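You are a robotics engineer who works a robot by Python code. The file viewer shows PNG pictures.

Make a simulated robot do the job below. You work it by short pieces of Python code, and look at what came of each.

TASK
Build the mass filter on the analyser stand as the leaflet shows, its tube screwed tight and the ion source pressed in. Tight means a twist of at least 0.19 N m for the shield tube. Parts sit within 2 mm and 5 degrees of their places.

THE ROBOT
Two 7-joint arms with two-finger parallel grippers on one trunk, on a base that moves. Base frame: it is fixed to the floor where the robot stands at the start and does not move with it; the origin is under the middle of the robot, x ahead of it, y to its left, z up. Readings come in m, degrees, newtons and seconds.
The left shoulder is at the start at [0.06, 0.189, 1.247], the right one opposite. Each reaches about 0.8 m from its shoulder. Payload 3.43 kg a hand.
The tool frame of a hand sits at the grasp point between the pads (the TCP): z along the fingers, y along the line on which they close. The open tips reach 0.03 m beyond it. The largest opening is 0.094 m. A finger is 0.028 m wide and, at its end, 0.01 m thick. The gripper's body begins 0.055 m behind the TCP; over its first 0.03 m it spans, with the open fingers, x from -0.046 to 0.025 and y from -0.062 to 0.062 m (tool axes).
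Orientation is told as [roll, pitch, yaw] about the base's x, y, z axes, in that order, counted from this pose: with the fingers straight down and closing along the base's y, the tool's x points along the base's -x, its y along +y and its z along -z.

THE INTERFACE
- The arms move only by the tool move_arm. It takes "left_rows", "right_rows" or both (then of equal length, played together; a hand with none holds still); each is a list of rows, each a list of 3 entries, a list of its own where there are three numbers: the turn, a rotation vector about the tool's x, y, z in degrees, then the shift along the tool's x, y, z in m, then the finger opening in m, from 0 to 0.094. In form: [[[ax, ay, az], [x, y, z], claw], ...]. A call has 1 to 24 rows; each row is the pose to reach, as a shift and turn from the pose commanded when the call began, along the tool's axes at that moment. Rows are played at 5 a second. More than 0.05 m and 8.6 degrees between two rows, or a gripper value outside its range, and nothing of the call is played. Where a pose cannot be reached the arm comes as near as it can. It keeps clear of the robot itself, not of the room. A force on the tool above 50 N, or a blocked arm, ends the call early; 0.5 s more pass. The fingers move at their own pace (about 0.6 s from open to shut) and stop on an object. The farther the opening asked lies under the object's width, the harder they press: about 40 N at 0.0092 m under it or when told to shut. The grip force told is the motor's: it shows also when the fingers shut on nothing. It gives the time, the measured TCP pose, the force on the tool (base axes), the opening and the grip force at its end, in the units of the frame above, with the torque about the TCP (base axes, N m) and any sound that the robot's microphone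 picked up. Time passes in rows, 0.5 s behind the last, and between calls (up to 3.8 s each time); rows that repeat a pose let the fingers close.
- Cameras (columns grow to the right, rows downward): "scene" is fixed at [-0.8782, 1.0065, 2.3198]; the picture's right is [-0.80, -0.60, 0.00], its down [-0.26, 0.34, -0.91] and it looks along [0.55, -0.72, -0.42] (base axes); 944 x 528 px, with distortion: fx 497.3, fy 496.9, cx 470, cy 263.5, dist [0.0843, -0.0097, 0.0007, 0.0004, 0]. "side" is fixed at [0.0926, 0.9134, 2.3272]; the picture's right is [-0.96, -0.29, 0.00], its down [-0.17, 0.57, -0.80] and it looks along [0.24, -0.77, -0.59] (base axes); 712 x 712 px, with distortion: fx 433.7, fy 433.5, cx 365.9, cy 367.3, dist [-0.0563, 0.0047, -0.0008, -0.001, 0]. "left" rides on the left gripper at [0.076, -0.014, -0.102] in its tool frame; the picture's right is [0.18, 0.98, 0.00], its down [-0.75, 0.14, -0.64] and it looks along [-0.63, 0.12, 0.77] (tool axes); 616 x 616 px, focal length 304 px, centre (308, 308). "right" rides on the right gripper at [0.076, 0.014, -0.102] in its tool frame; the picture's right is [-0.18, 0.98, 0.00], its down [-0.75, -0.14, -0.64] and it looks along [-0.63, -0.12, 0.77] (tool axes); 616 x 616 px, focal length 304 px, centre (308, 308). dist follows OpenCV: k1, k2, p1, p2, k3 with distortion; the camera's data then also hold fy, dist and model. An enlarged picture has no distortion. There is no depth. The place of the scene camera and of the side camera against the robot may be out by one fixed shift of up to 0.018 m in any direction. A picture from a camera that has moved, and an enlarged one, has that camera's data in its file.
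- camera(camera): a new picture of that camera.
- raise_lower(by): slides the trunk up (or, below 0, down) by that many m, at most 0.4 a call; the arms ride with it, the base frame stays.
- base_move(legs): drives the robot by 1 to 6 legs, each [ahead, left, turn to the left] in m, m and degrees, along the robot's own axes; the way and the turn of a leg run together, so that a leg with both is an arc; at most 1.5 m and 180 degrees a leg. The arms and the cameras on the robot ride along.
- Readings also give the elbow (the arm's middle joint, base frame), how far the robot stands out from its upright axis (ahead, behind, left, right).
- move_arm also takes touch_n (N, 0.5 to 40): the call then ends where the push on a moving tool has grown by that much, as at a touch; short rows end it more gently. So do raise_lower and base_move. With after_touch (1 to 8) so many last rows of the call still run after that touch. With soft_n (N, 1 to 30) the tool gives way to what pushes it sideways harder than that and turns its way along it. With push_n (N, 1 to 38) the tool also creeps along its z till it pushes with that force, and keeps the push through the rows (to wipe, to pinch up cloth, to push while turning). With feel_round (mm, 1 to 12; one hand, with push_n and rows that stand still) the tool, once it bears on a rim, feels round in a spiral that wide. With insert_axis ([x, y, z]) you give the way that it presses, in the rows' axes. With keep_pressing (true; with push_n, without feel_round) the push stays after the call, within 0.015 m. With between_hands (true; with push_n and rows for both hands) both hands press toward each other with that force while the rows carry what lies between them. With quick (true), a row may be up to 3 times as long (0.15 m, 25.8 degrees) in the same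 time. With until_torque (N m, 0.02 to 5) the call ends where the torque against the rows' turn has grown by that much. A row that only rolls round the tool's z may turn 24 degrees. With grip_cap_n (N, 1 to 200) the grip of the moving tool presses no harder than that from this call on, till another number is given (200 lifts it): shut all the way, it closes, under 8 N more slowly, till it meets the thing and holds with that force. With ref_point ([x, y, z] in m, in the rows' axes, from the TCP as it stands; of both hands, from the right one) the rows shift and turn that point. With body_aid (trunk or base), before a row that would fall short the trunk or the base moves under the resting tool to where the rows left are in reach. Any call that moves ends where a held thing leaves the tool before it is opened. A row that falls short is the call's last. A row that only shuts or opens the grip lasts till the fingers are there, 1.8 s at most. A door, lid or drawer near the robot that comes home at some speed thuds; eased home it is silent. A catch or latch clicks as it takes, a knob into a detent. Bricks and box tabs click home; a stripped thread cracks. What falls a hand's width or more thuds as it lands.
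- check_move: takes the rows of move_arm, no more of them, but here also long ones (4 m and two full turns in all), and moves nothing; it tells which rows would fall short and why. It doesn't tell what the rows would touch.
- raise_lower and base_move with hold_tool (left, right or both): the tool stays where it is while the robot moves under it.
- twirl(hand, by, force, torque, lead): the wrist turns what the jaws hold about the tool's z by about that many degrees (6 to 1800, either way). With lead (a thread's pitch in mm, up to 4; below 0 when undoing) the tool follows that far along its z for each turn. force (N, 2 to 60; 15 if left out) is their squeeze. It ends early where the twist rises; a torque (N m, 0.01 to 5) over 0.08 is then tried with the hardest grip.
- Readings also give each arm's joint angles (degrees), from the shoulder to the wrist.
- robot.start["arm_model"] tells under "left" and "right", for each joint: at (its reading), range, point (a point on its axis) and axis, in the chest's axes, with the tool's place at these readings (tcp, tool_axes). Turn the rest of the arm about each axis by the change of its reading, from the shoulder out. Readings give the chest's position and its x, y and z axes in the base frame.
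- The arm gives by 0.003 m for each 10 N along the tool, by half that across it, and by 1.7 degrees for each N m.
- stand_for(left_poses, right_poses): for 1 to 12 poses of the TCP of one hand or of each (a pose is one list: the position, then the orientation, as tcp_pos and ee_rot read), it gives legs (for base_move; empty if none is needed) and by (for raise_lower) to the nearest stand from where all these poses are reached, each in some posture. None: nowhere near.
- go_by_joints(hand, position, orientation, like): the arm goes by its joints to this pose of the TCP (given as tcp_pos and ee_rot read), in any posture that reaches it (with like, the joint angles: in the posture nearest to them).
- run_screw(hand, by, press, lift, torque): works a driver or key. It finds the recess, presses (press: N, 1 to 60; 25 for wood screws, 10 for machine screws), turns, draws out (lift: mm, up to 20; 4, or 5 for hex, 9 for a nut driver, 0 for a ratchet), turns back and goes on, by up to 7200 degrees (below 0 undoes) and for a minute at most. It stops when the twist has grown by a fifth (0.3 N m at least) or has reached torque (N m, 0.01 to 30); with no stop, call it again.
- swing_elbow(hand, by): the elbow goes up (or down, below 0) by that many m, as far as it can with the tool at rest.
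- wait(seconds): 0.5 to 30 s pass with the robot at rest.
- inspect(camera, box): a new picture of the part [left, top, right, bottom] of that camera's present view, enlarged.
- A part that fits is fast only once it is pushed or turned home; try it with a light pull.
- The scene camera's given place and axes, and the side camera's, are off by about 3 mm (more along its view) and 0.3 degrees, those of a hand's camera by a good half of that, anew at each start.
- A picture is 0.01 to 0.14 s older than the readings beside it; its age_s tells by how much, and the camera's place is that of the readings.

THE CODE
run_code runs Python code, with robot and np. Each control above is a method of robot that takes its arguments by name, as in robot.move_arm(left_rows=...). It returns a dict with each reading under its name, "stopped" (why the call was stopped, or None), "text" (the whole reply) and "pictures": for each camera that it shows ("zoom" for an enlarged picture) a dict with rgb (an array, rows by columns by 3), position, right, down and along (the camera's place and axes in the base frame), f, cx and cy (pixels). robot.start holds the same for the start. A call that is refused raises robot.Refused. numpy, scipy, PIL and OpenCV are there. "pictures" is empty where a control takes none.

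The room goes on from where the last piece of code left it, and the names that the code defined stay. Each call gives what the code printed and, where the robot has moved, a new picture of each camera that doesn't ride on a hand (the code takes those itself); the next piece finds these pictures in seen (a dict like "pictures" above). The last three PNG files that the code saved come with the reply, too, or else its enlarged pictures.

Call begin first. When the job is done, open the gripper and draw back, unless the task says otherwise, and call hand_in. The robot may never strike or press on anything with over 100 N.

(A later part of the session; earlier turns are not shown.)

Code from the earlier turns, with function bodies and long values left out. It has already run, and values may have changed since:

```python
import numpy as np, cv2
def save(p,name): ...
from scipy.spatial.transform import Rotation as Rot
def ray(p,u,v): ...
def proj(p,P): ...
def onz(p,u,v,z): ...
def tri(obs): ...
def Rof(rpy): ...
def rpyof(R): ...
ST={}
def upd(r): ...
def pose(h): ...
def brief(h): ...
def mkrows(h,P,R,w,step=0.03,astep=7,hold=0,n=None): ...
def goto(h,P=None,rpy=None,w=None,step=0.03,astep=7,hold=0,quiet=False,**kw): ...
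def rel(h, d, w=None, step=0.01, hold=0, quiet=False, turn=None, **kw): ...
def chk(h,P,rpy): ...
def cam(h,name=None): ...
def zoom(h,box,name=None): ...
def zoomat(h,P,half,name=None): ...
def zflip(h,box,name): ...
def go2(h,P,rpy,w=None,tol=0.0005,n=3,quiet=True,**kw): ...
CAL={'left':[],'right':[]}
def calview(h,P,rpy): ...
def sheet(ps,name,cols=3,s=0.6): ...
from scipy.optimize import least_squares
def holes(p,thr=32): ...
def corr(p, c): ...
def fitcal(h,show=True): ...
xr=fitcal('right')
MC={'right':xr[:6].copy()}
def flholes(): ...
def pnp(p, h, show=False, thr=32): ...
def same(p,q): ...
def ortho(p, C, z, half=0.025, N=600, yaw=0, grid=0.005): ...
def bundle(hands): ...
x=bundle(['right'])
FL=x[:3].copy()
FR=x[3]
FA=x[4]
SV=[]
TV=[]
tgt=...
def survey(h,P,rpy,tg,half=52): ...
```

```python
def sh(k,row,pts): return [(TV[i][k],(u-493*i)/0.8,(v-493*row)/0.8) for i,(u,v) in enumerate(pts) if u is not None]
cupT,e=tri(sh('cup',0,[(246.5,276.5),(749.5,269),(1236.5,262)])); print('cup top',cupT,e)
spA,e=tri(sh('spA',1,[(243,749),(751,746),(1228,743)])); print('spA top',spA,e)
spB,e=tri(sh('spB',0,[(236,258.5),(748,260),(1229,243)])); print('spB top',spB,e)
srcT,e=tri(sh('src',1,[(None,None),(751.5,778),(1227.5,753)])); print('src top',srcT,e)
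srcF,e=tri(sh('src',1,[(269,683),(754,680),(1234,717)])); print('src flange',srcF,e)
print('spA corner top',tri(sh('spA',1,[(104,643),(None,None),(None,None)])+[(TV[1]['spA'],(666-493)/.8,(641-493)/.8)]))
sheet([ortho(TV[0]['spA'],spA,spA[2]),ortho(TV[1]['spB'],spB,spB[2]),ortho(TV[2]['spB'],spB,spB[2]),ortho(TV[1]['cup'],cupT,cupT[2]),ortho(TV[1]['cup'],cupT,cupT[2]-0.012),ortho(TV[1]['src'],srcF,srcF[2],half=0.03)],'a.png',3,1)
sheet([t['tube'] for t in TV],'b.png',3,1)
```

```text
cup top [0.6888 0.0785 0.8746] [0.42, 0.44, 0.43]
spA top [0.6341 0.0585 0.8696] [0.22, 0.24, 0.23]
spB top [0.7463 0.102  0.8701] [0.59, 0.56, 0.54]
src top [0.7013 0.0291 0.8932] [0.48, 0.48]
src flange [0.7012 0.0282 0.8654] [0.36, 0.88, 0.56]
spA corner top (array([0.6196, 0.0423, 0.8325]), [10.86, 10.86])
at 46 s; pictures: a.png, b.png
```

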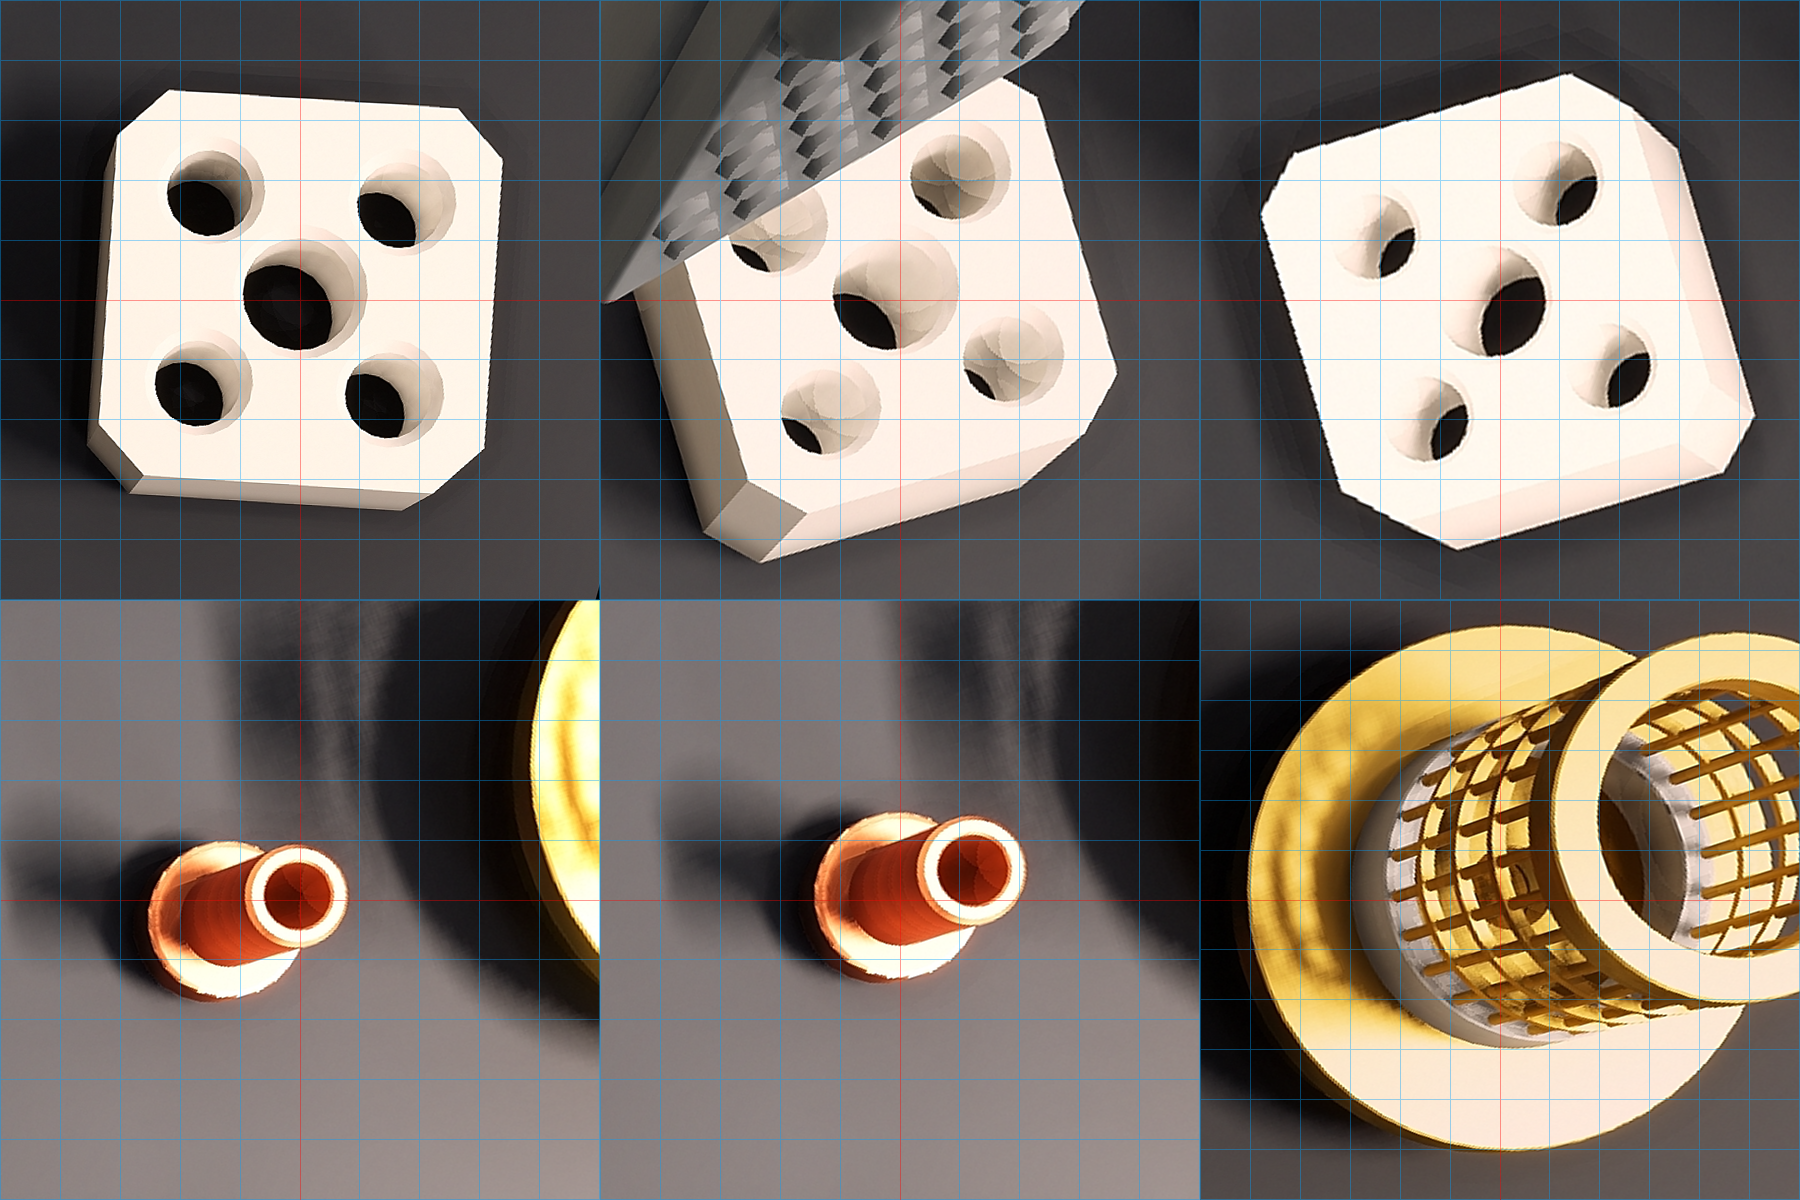

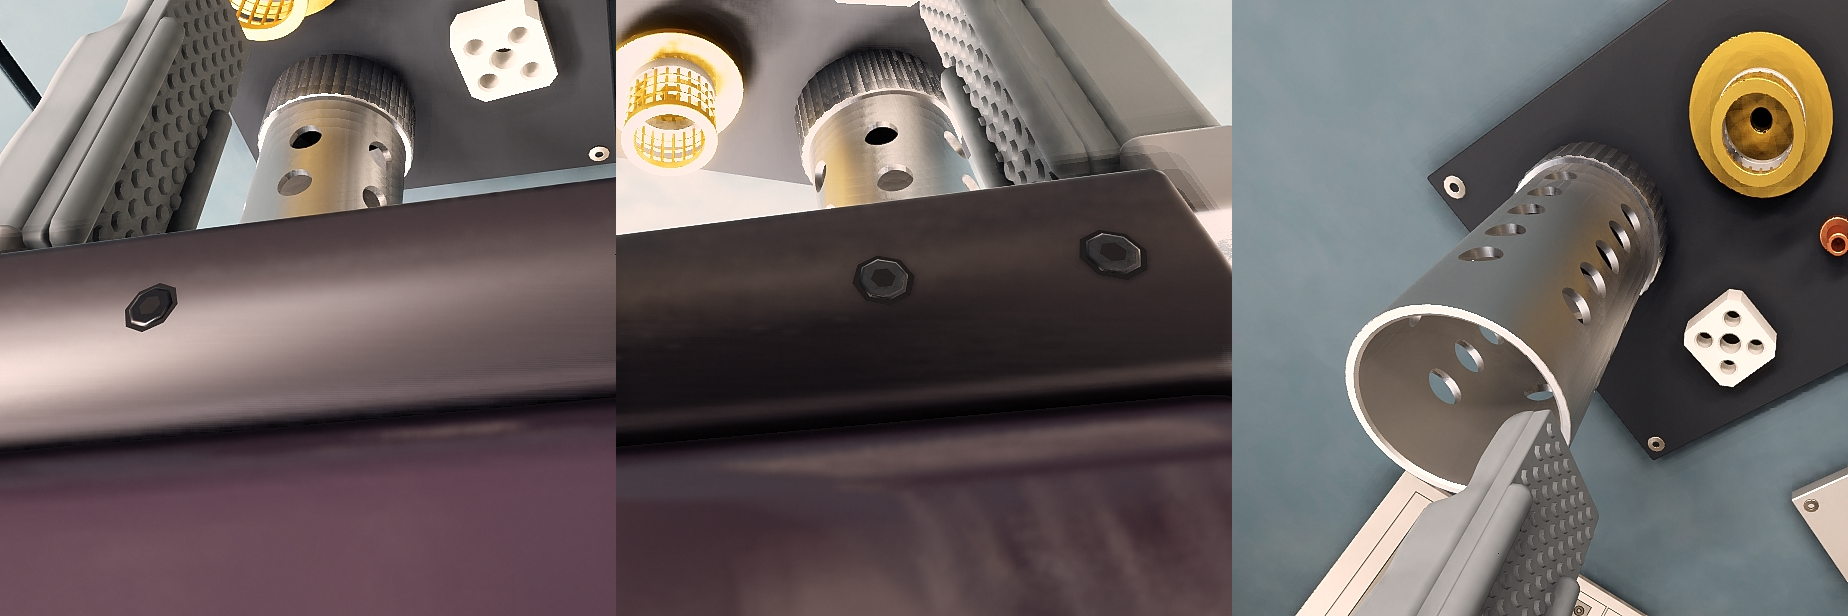

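```python
goto('right',[0.60,0.0,1.10],[0,0,8],quiet=True)
goto('left',[0.62,0.33,1.15],[0,0,8],quiet=True)
def calview(h,P,rpy):
    r=goto(h,P,rpy,quiet=True,hold=2)
    upd(robot.wait(seconds=0.5))
    z=zoomat(h,FL,110); z['tool']=pose(h)
    CAL[h].append((z,None)); print(ST[h+'_tcp_pos'],ST[h+'_ee_rot'],r['stopped'])
for P,rpy in [([0.69,0.265,1.05],[0,0,8.2]),([0.671,0.263,0.98],[0,0,8.2]),([0.671,0.263,0.98],[0,0,-35]),([0.671,0.263,0.98],[0,0,-80]),([0.671,0.263,1.05],[0,0,-80]),([0.671,0.263,0.98],[0,0,50]),([0.671,0.263,0.98],[0,0,90]),([0.671,0.263,1.05],[0,0,90]),([0.66,0.263,0.97],[0,-20,8.2]),([0.65,0.263,0.97],[0,-38,8.2]),([0.671,0.28,0.98],[-25,-10,8.2]),([0.671,0.25,0.98],[20,-10,8.2])]:
    calview('left',P,rpy)
MC['left']=np.zeros(6)
x=bundle(['right','left'])
sheet([c[0] for c in CAL['left']],'a.png',4,0.5)
```

```text
[0.6917, 0.2635, 1.0483] [0.0, 0.1, 8.2] None
[0.6714, 0.2643, 0.9812] [0.0, 0.1, 8.2] None
[0.6705, 0.2629, 0.9784] [0.0, -0.3, -35.4] None
[0.6718, 0.2637, 0.9798] [0.0, 0.1, -79.7] None
[0.6706, 0.2647, 1.052] [0.1, 0.1, -80.1] None
[0.67, 0.2599, 0.9781] [0.1, 0.2, 49.8] None
[0.671, 0.2641, 0.9802] [-0.1, -0.1, 90.1] None
[0.6706, 0.2662, 1.0483] [-0.1, -0.1, 90.1] None
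[0.6611, 0.2587, 0.9736] [-0.2, -19.7, 8.1] None
[0.6493, 0.2619, 0.9682] [0.4, -37.9, 8.3] None
[0.6707, 0.282, 0.9809] [-24.9, -10.6, 7.9] None
[0.6733, 0.2689, 0.9795] [-6.8, -10.1, 8.1] None
flange [0.6715 0.2626 0.8781 0.0458 7.9581] sd [  0.1509   0.1479   0.6708   0.1515 112.1502] img rms 0.012922339362253501
right [0.4532 1.6598 1.7535] [-0.0647  0.0732  0.0311] sd [0.2708 0.4454 0.6452] [0.047  0.0831 0.0879]
left [-0.8025  0.2122 -3.1114] [-0.0183 -0.0482  0.0569] sd [0.2712 0.4486 0.6693] [0.0368 0.0825 0.0828]
view sd [0.5618 0.5804 0.4493] [0.0313 0.035  0.0438]
at 80 s; pictures: scene, side, a.png
```

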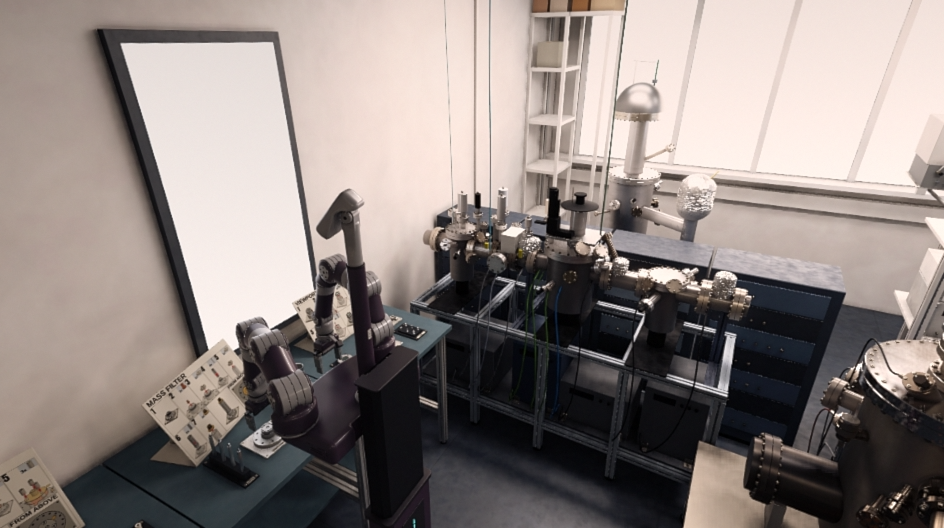

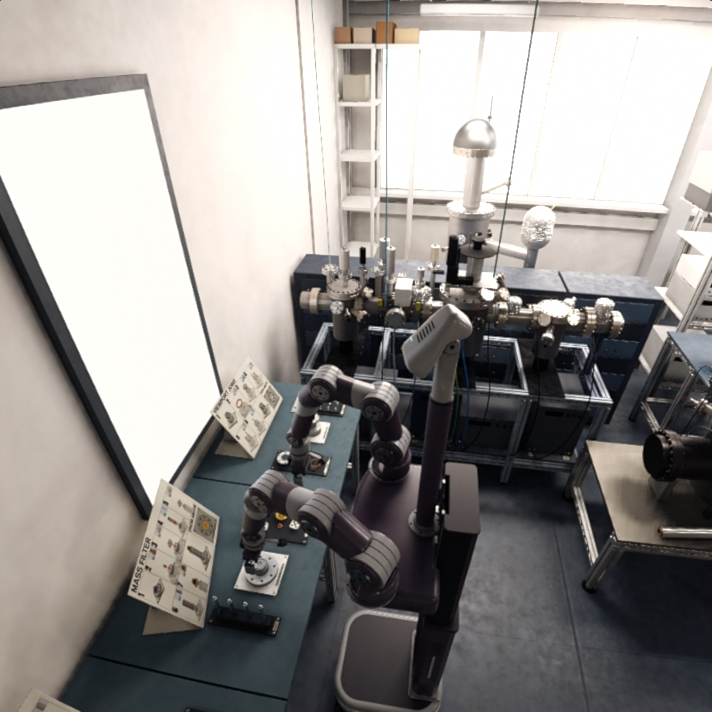

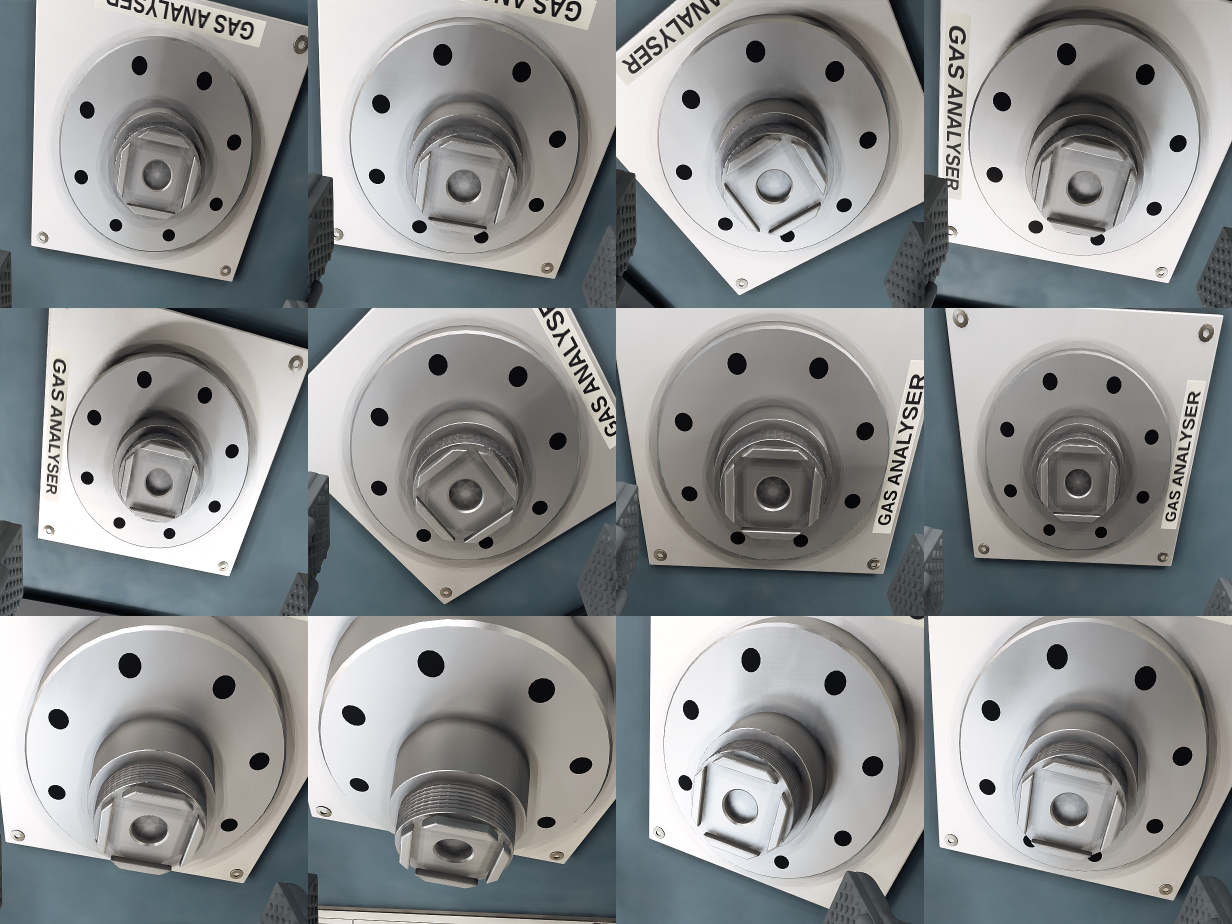

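```python
dz=x[2]-FL[2]; FL=x[:3].copy(); FR=x[3]; FA=x[4]
goto('left',[0.66,0.28,1.08],[0,0,8],quiet=True)
rods0=[np.array(v)+[-0.009,-0.004,0.016] for v in [[0.5792,0.427,0.9716],[0.628,0.4349,0.9735],[0.6797,0.4407,0.9705],[0.7291,0.4476,0.9706]]]
tg={i:rods0[i] for i in range(4)}
RV=[]
RV.append(survey('left',[0.69,0.435,1.08],[0,0,8],tg))
RV.append(survey('left',[0.645,0.44,1.06],[0,0,98],tg))
RV.append(survey('left',[0.645,0.43,1.06],[0,0,20],{}))
RV[2]=survey('left',[0.645,0.43,1.06],[0,0,-82],tg)
sheet([t['full'] for t in RV],'a.png',3,0.8)
sheet([t[k] for t in RV for k in range(4)],'b.png',4,0.6)
```

```text
left t 82.1 pos [0.6701, 0.2874, 0.9978] rot [-5.6, -8.2, 7.9] F [0.3, -0.1, -0.7] T [-0.02, 0.0, 0.0] w 0.0941 g 0.1 stop None chest z 1.3791
left t 83.3 pos [0.6674, 0.2943, 1.0001] rot [-5.9, -7.9, 12.0] F [-0.7, 0.3, 1.1] T [0.02, -0.03, 0.01] w 0.0941 g 0.1 stop None chest z 1.3791
left t 84.5 pos [0.664, 0.3048, 1.0048] rot [-5.8, -7.1, 12.4] F [-0.7, -0.2, 0.6] T [0.0, -0.01, -0.01] w 0.0941 g 0.0 stop None chest z 1.3791
left t 87.2 pos [0.6517, 0.3777, 1.0356] rot [-0.9, -4.7, -43.1] F [0.1, -0.3, -0.3] T [0.02, 0.01, -0.03] w 0.0941 g 0.0 stop None chest z 1.3799
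at 87 s; pictures: scene, side, a.png, b.png
```

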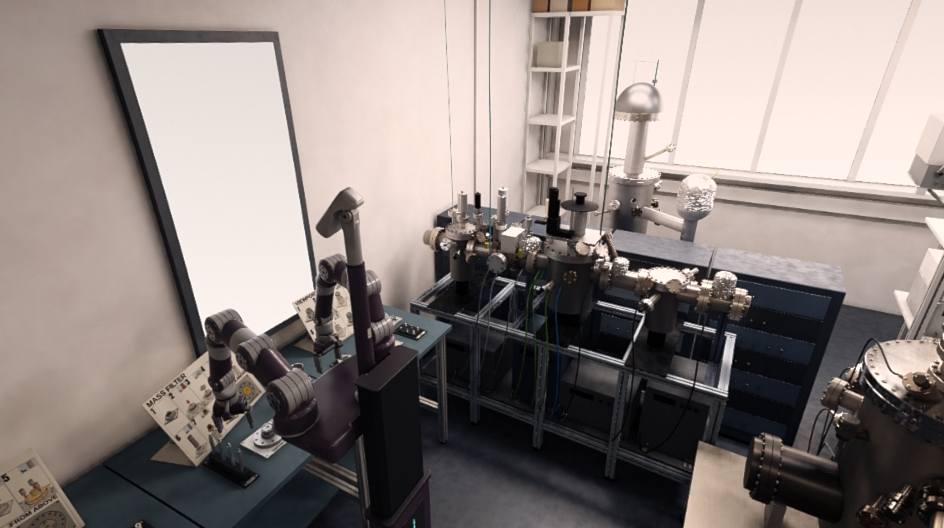

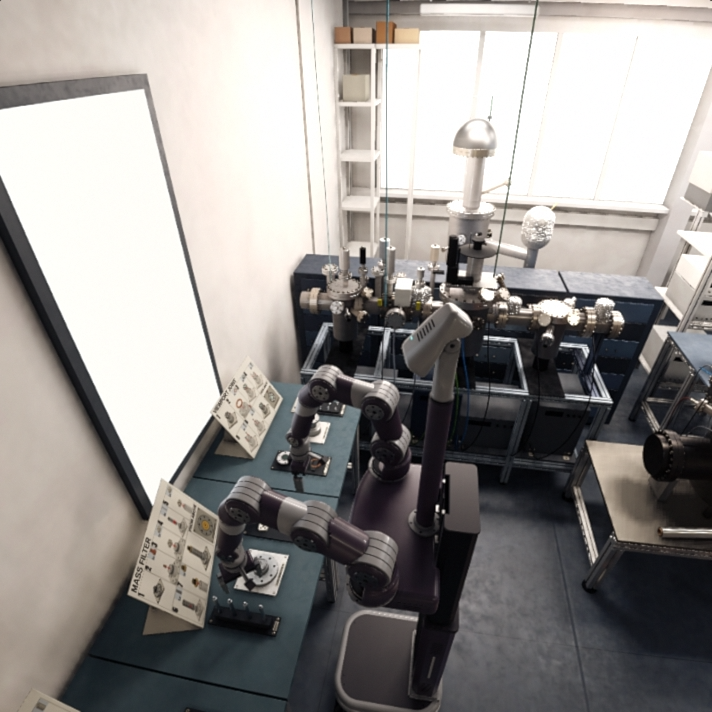

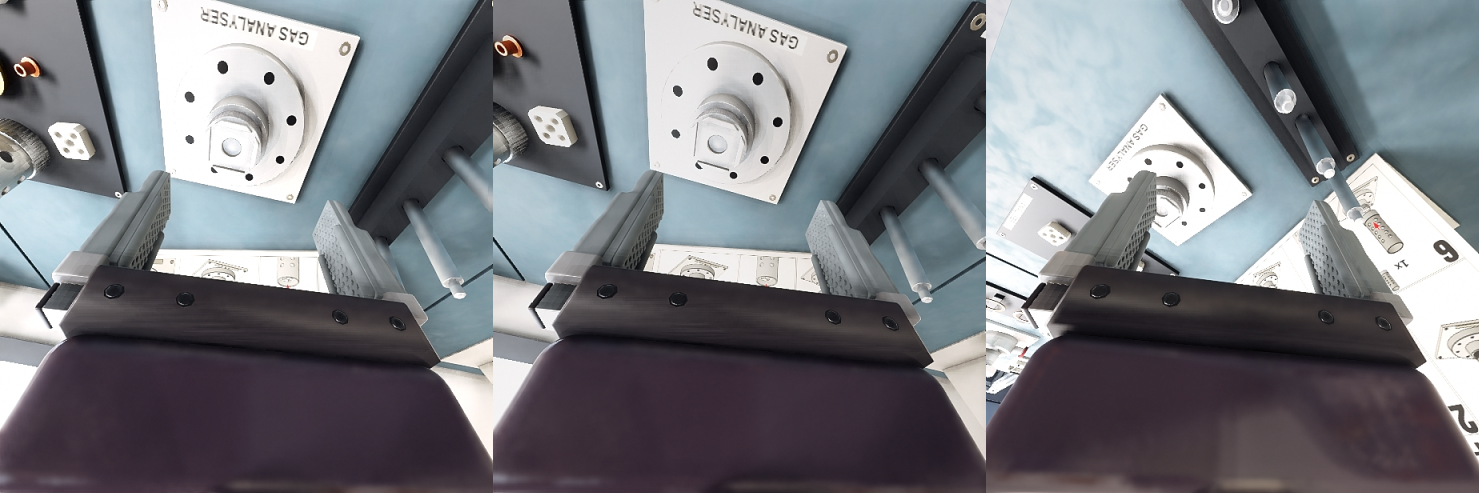

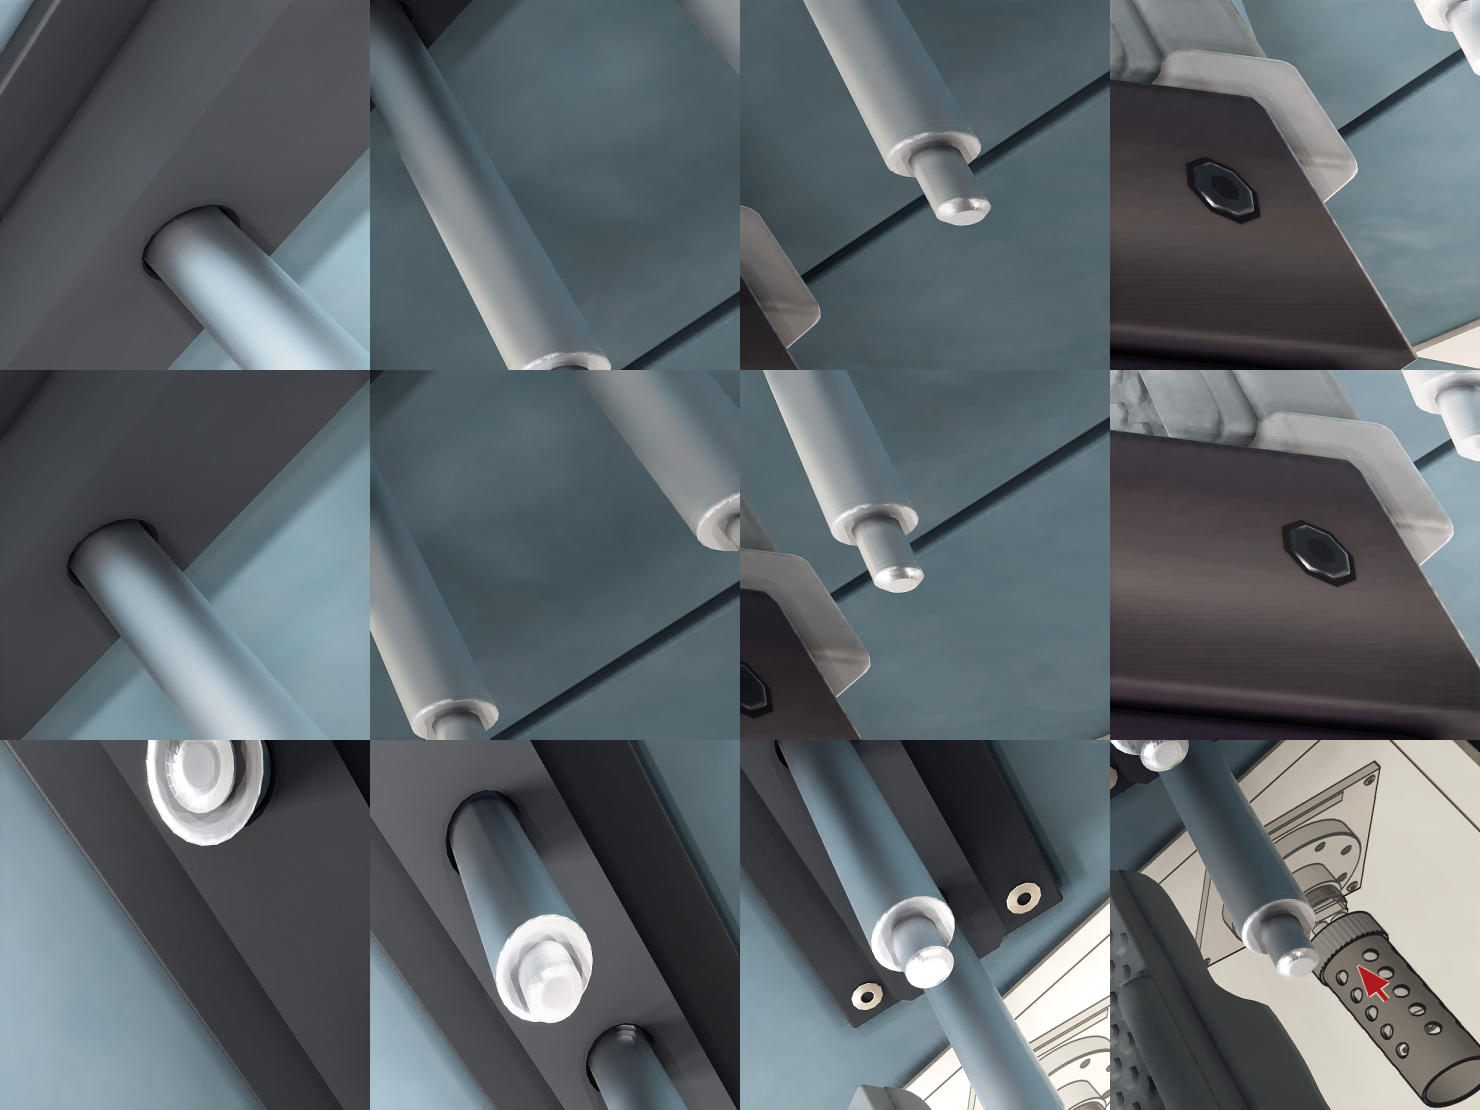

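```python
print(ST['text'])
chk('left',[0.65,0.38,1.10],[0,0,-43])
chk('left',[0.65,0.38,1.10],[0,0,8])
_goto=goto
class Short(Exception): pass
def goto(h,P=None,rpy=None,w=None,step=0.03,astep=7,hold=0,quiet=False,strict=True,**kw):
    r=_goto(h,P,rpy,w,step,astep,hold,True,**kw)
    bad=P is not None and np.linalg.norm(pose(h)[0]-np.array(P))>0.008 and not kw.get('touch_n')
    if 'short' in r['text'] or bad:
        brief(h); print(ST[h+'_joint angles'])
        if strict: raise Short('fell short')
    elif not quiet and not r['stopped']: brief(h)
    if r['stopped'] and strict and not kw.get('touch_n'): raise Short(r['stopped'])
    return r
```

```text
clock: 87.2
left_tcp_pos: [0.6517, 0.3777, 1.0356]
left_ee_rot: [-0.9, -4.7, -43.1]
left_force: [0.1, -0.3, -0.3]
left_mean force: [0.16, -0.26, 0.4]
left_torque: [0.02, 0.01, -0.03]
left_width: 0.0941
left_grip_force: 0.0
left_joint angles: [-7.3, 62.3, 1.9, 99.6, -163.5, -13.9, 120.0]
left_elbow: [0.5308, 0.3908, 1.4902]
right_tcp_pos: [0.6028, -0.0013, 1.1009]
right_ee_rot: [-0.1, 0.0, 8.2]
right_force: [-0.7, -0.2, 0.2]
right_mean force: [-0.12, 0.24, 0.6]
right_torque: [0.01, -0.01, 0.01]
right_width: 0.0938
right_grip_force: 0.0
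right_joint angles: [10.4, 12.9, 57.9, 90.7, -0.7, 18.3, -9.7]
right_elbow: [0.4824, 0.0051, 1.5532]
trunk travel left (down, up): [-0.952, 0.038]
robot x, y, heading: [0.2039, 0.1929, 8.2]
stands out: [0.532, 0.262, 0.263, 0.309]
chest position: [0.2007, 0.191, 1.3799]
chest axes: [[0.9897, 0.143, -0.0019], [-0.143, 0.9897, 0.0003], [0.002, 0.0, 1.0]]
left hand would fall short: row 1 (row 1: joint 5 at its end (1 is at the shoulder); short by 0.06 m and 4.0 degrees; another posture of the arm reaches the last pose; with body_aid the robot looks for a place from which the rows are in reach)
left hand would fall short: row 1, 2, 3 (row 1: joint 5 at its end (1 is at the shoulder); short by 0.016 m and 13.0 degrees; another posture of the arm reaches the last pose; with body_aid the robot looks for a place from which the rows are in reach)
at 87 s; pictures: scene, side
```

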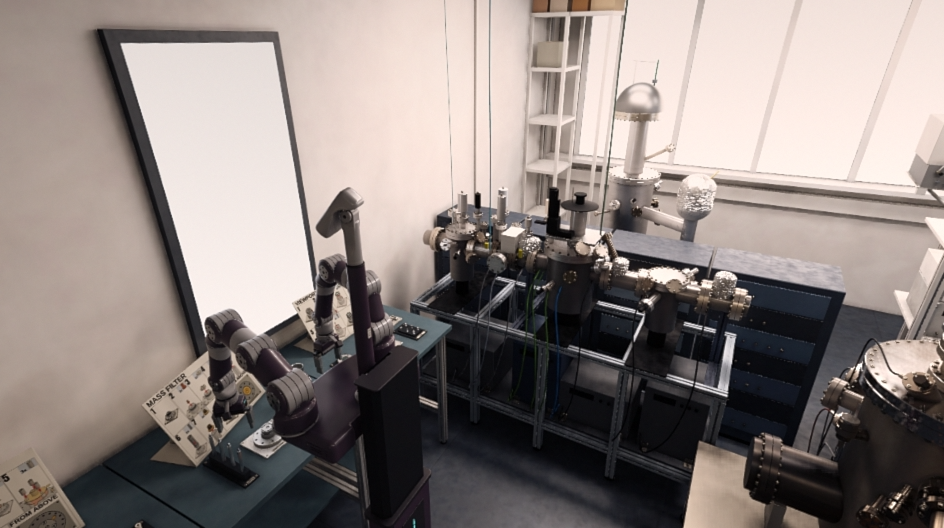

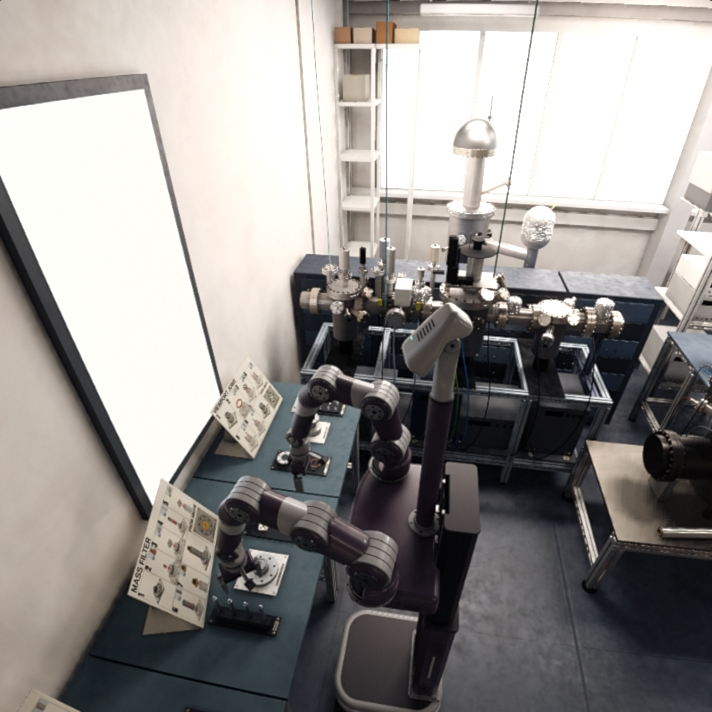

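```python
p,Rc=pose('left')
R1=Rot.from_euler('x',-8,degrees=True).as_matrix()@Rc
rows=mkrows('left',p+[0,0,0.005],R1,0.094)
R2=Rot.from_euler('x',-14,degrees=True).as_matrix()@Rc
r2=mkrows('left',p+[-0.04,-0.01,0.17],R2,0.094)
n=6; rows2=[[list(np.array(rows[-1][0])+(np.array(r2[-1][0])-rows[-1][0])*(i+1)/n),list(np.array(rows[-1][1])+(np.array(r2[-1][1])-rows[-1][1])*(i+1)/n),0.094] for i in range(n)]
c=robot.check_move(left_rows=rows+rows2); print(c['text'])
if 'every row' in c['text']:
    upd(robot.move_arm(left_rows=rows+rows2)); brief('left'); print(ST['left_joint angles'])
    if pose('left')[0][2]>1.18:
        upd(robot.go_by_joints(hand='left',position=[0.60,0.38,1.19],orientation=[0,0,8],like=[-10,20,20,95,0,45,10])); brief('left'); print(ST['left_joint angles'])
```

```text
every row is in reach
left t 89.2 pos [0.6097, 0.3685, 1.2054] rot [-11.4, -14.1, -41.6] F [0.2, -0.5, -0.2] T [-0.01, 0.01, -0.04] w 0.0941 g 0.0 stop None chest z 1.379
    ["left joints allow a turn about the tool's z of: [270.0, -70.0]"]
[-1.3, 33.8, 1.4, 116.1, -145.3, -32.9, 100.1]
left t 92.3 pos [0.6014, 0.3801, 1.1898] rot [0.3, 0.1, 8.0] F [0.1, -0.4, -0.2] T [-0.03, 0.01, 0.03] w 0.0941 g 0.1 stop None chest z 1.374
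[-9.4, 24.5, 18.4, 106.5, -0.5, 30.7, 9.5]
at 92 s; pictures: scene, side
```

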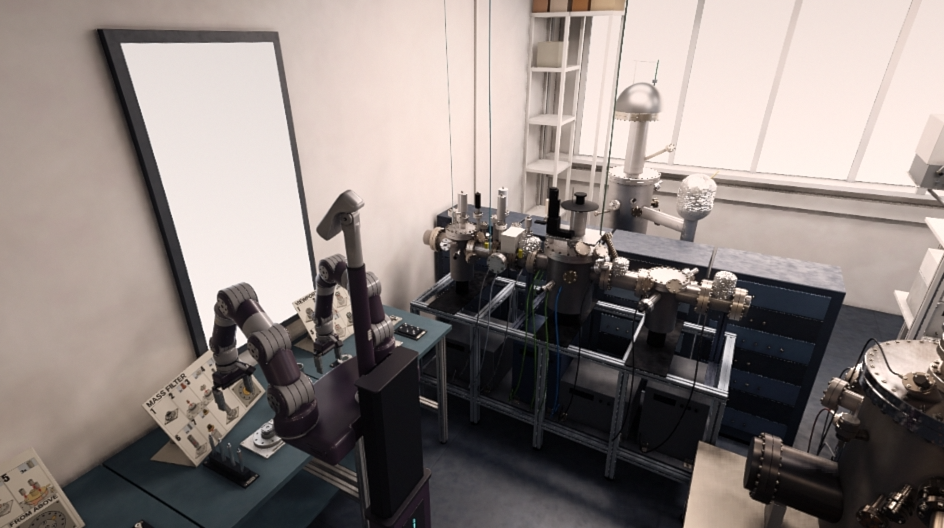

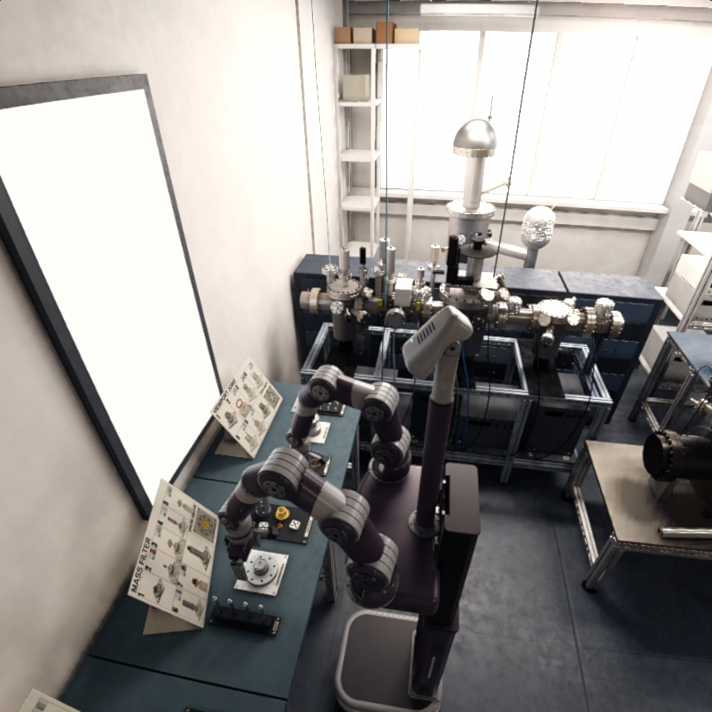

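```python
RV=[]
RV.append(survey('left',[0.69,0.435,1.09],[0,0,8],tg))
RV.append(survey('left',[0.645,0.435,1.08],[0,0,98],tg))
goto('left',[0.645,0.43,1.08],[0,0,8],quiet=True)
RV.append(survey('left',[0.645,0.43,1.08],[0,0,-82],tg))
print(ST['left_joint angles'])
sheet([t['full'] for t in RV],'a.png',3,0.8)
sheet([t[k] for t in RV for k in range(4)],'b.png',4,0.6)
```

```text
left t 94.5 pos [0.6873, 0.434, 1.0919] rot [0.0, -0.1, 7.9] F [-0.6, 1.5, -1.9] T [0.02, -0.02, 0.0] w 0.0941 g 0.0 stop None chest z 1.3725
left t 98.3 pos [0.6473, 0.4357, 1.0786] rot [0.1, 0.3, 98.0] F [0.4, 0.9, -0.1] T [0.01, -0.01, 0.04] w 0.0941 g 0.1 stop None chest z 1.3725
left t 104.9 pos [0.6449, 0.4297, 1.0792] rot [0.0, -0.3, -81.7] F [0.2, 1.1, 0.2] T [0.0, 0.02, 0.0] w 0.0941 g 0.1 stop None chest z 1.3725
[-2.0, 43.8, 23.2, 88.6, 0.7, 24.3, -88.6]
at 105 s; pictures: scene, side, a.png, b.png
```

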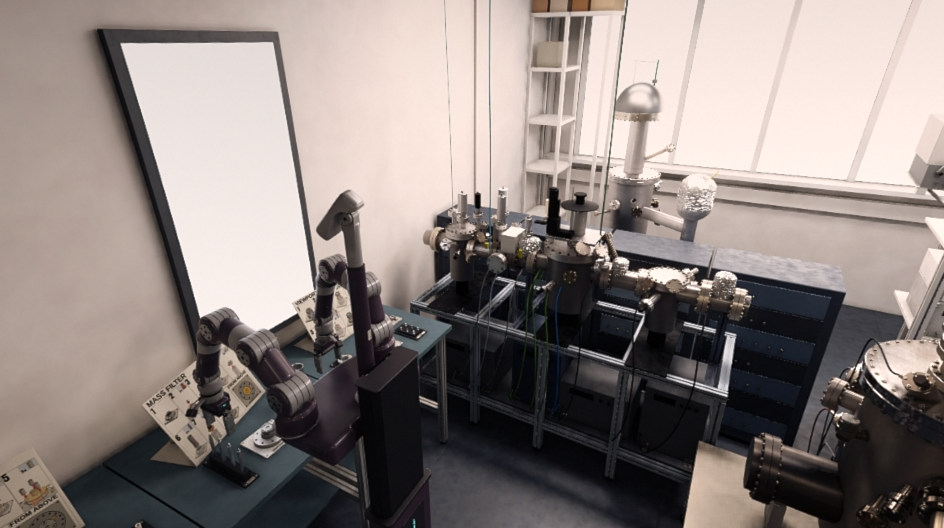

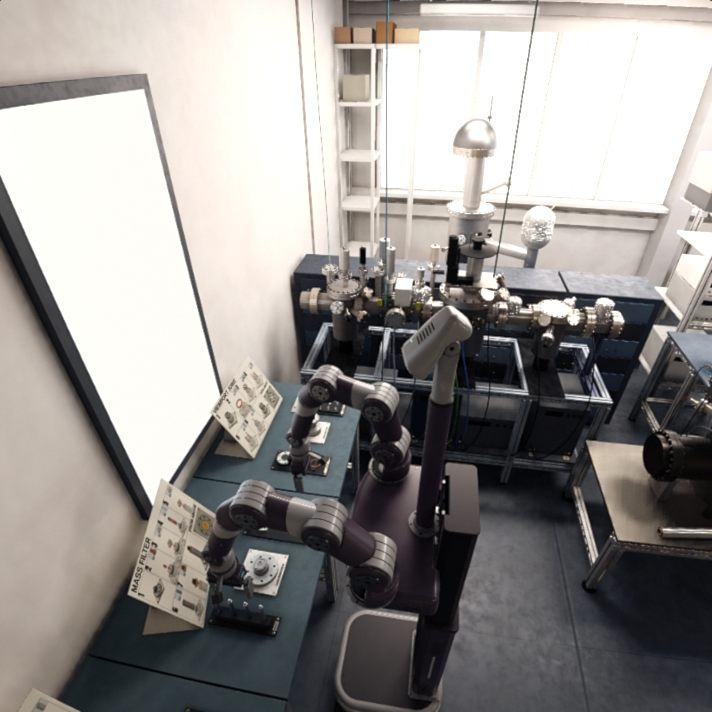

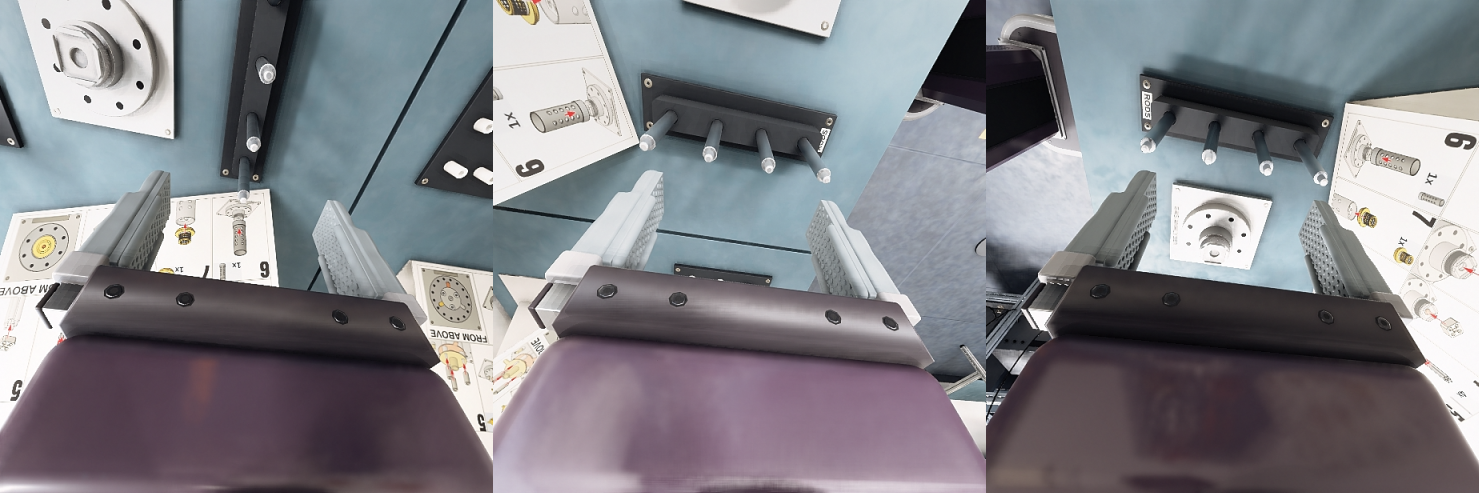

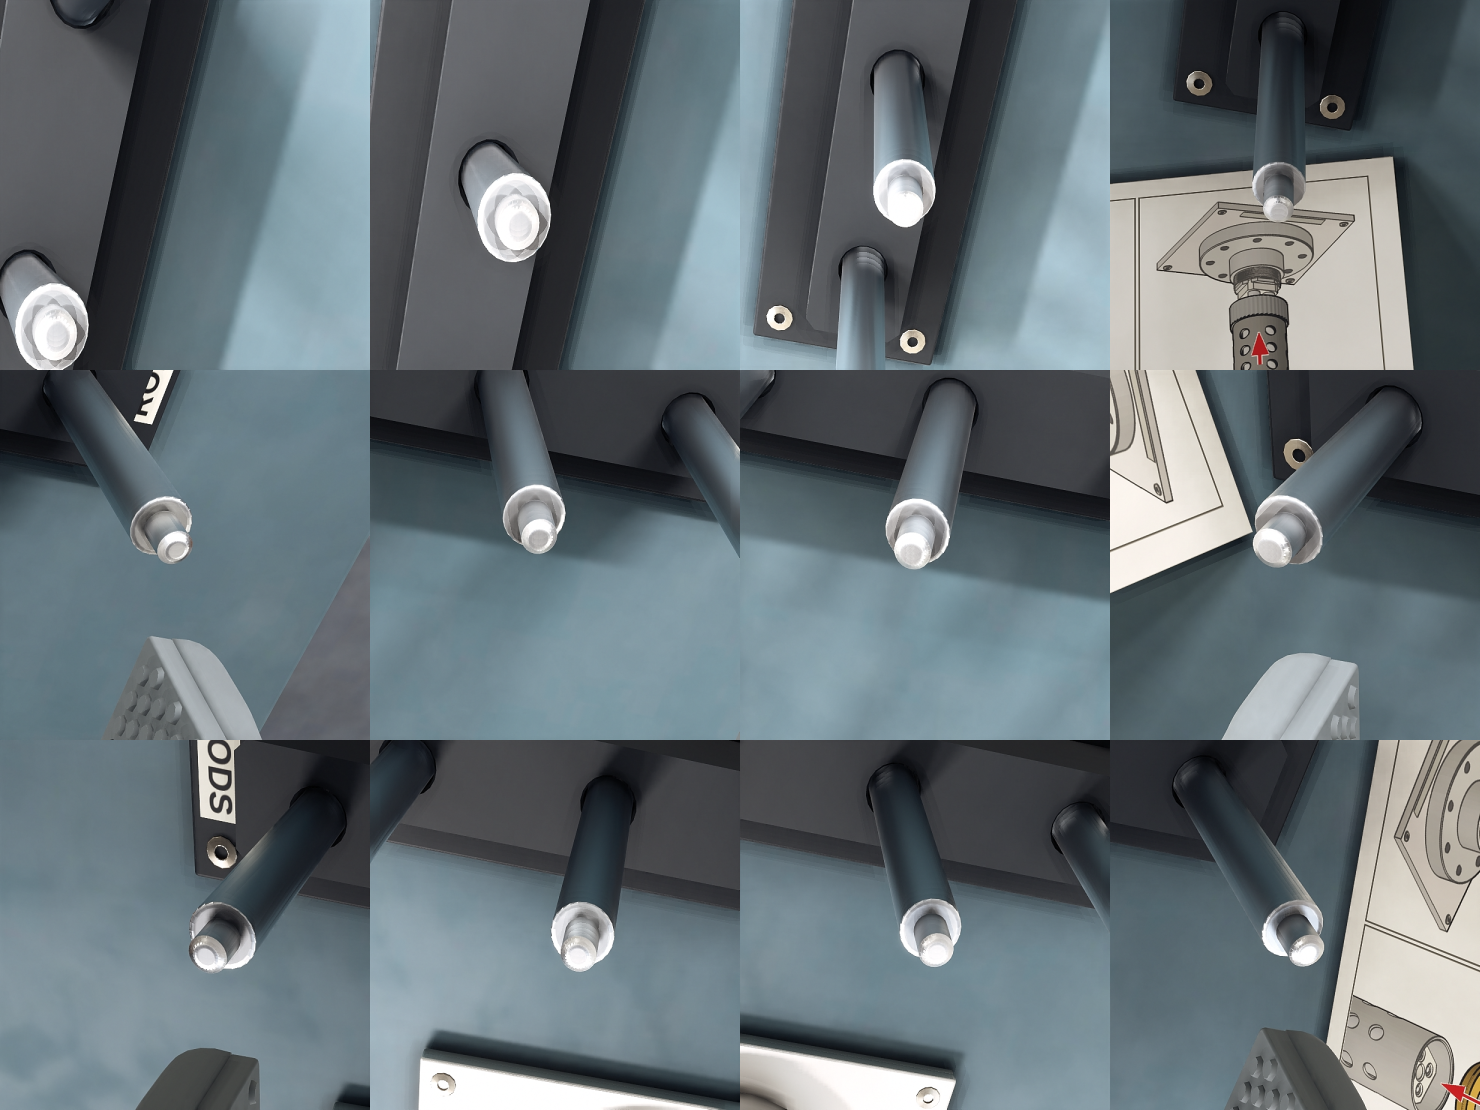

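```python
def sr(k,pts): return [(RV[i][k],(u-370*k)/0.6,(v-370*i)/0.6) for i,(u,v) in enumerate(pts) if u is not None]
tops=[[(None,None),(176,550),(206,957)],[(519,226),(538,540),(578,956)],[(906,210),(911,553),(935,953)],[(1278,211),(1270,551),(1306,953)]]
shs=[[(None,None),(161,526),(223,935)],[(514,217),(534,517),(583,933)],[(904,191),(918,531),(930,927)],[(1279,187),(1288,530),(1293,928)]]
RT=[];RS=[]
for k in range(4):
    a,e=tri(sr(k,tops[k])); b,e2=tri(sr(k,shs[k])); RT.append(a);RS.append(b); print(k,a,e,b,e2)
print('rack hole',tri(sr(2,[(897,78),(950,408),(893,790)])))
sheet([ortho(RV[0][1],RS[1],RS[1][2],half=0.01,grid=0.001),ortho(RV[0][1],RT[1],RT[1][2]-0.001,half=0.01,grid=0.001)],'a.png',2,1)
```

```text
0 [0.5751 0.4208 0.9922] [0.01, 0.01] [0.5749 0.4209 0.9809] [0.11, 0.11]
1 [0.6247 0.4276 0.9923] [0.88, 0.36, 0.62] [0.6245 0.4275 0.9811] [0.93, 0.47, 0.52]
2 [0.6738 0.4342 0.9921] [0.76, 0.29, 0.68] [0.6738 0.4343 0.9804] [0.99, 0.4, 0.64]
3 [0.7229 0.4411 0.9922] [0.91, 0.38, 0.81] [0.7233 0.4413 0.9808] [0.85, 0.31, 0.6]
rack hole (array([0.6737, 0.4343, 0.8917]), [0.9, 0.4, 0.56])
at 105 s; pictures: a.png
```

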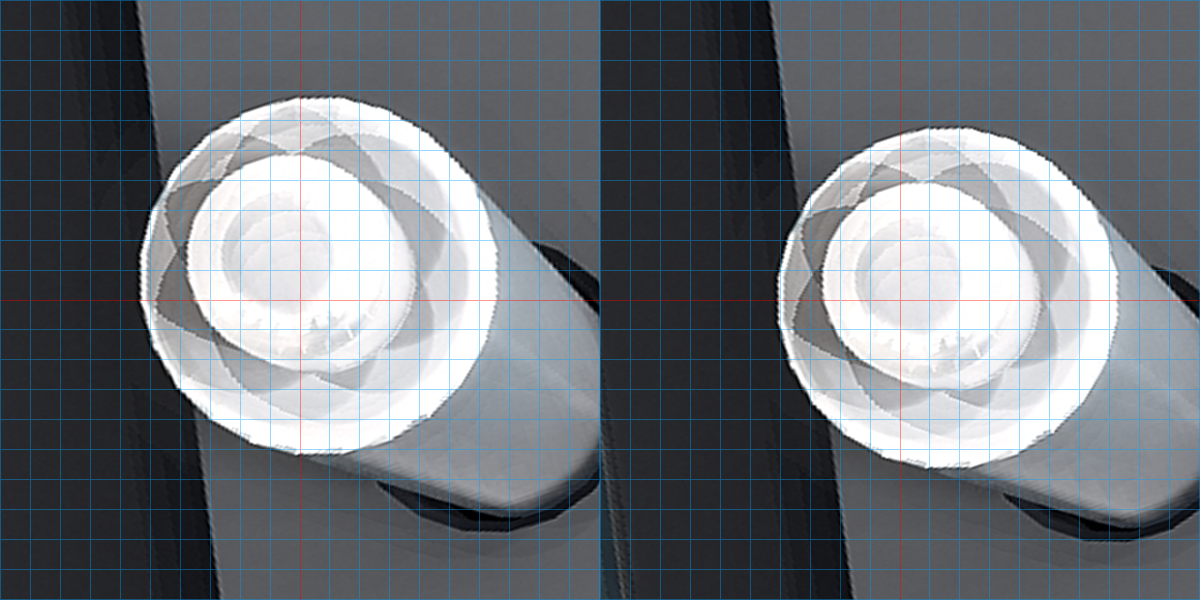

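```python
goto('left',[0.60,0.38,1.15],[0,0,-55],quiet=True)
chk('left',[0.60,0.37,1.15],[0,-42,-55])
goto('left',[0.60,0.37,1.15],[0,-42,-55]); print(ST['left_joint angles'])
goto('right',[0.60,0.1,1.15],[0,0,-55],w=0.012,quiet=True)
goto('right',[0.68,0.245,1.15],[0,0,-55],hold=2); print(ST['right_joint angles'])
pR,RR=pose('right')
F1=corr(zoomat('left',pR+[0,0,-0.01],52,'a.png'),MC['left']); F1['other']=pose('right')
goto('right',[0.68,0.245,1.15],[0,0,35],hold=2); pR,RR=pose('right')
F2=corr(zoomat('left',pR+[0,0,-0.01],52,'b.png'),MC['left']); F2['other']=pose('right')
cam('left','c.png')
```

```text
every row is in reach
left t 108.5 pos [0.5993, 0.3682, 1.1465] rot [-0.6, -42.0, -54.7] F [-0.4, -0.1, 0.3] T [0.01, 0.01, -0.01] w 0.0941 g 0.1 stop None chest z 1.3703
    ["left joints allow a turn about the tool's z of: [40.0, -340.0]"]
[10.3, 7.6, 64.1, 89.4, 84.3, 40.3, -150.7]
right t 112.8 pos [0.6803, 0.2439, 1.1522] rot [0.0, 0.0, -54.9] F [0.2, -0.3, 0.0] T [-0.05, -0.01, 0.01] w 0.0119 g 0.0 stop None chest z 1.3703
    ["right joints allow a turn about the tool's z of: [80.0, -250.0]"]
[-22.2, 32.0, 36.4, 68.2, 0.0, 43.3, 85.2]
right t 115.9 pos [0.6796, 0.2449, 1.1478] rot [0.1, 0.1, 35.2] F [0.1, -0.1, -0.2] T [-0.03, 0.04, -0.02] w 0.0119 g 0.1 stop None chest z 1.3703
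    ["right joints allow a turn about the tool's z of: [170.0, -160.0]"]
at 116 s; pictures: scene, side, a.png, b.png, c.png
```

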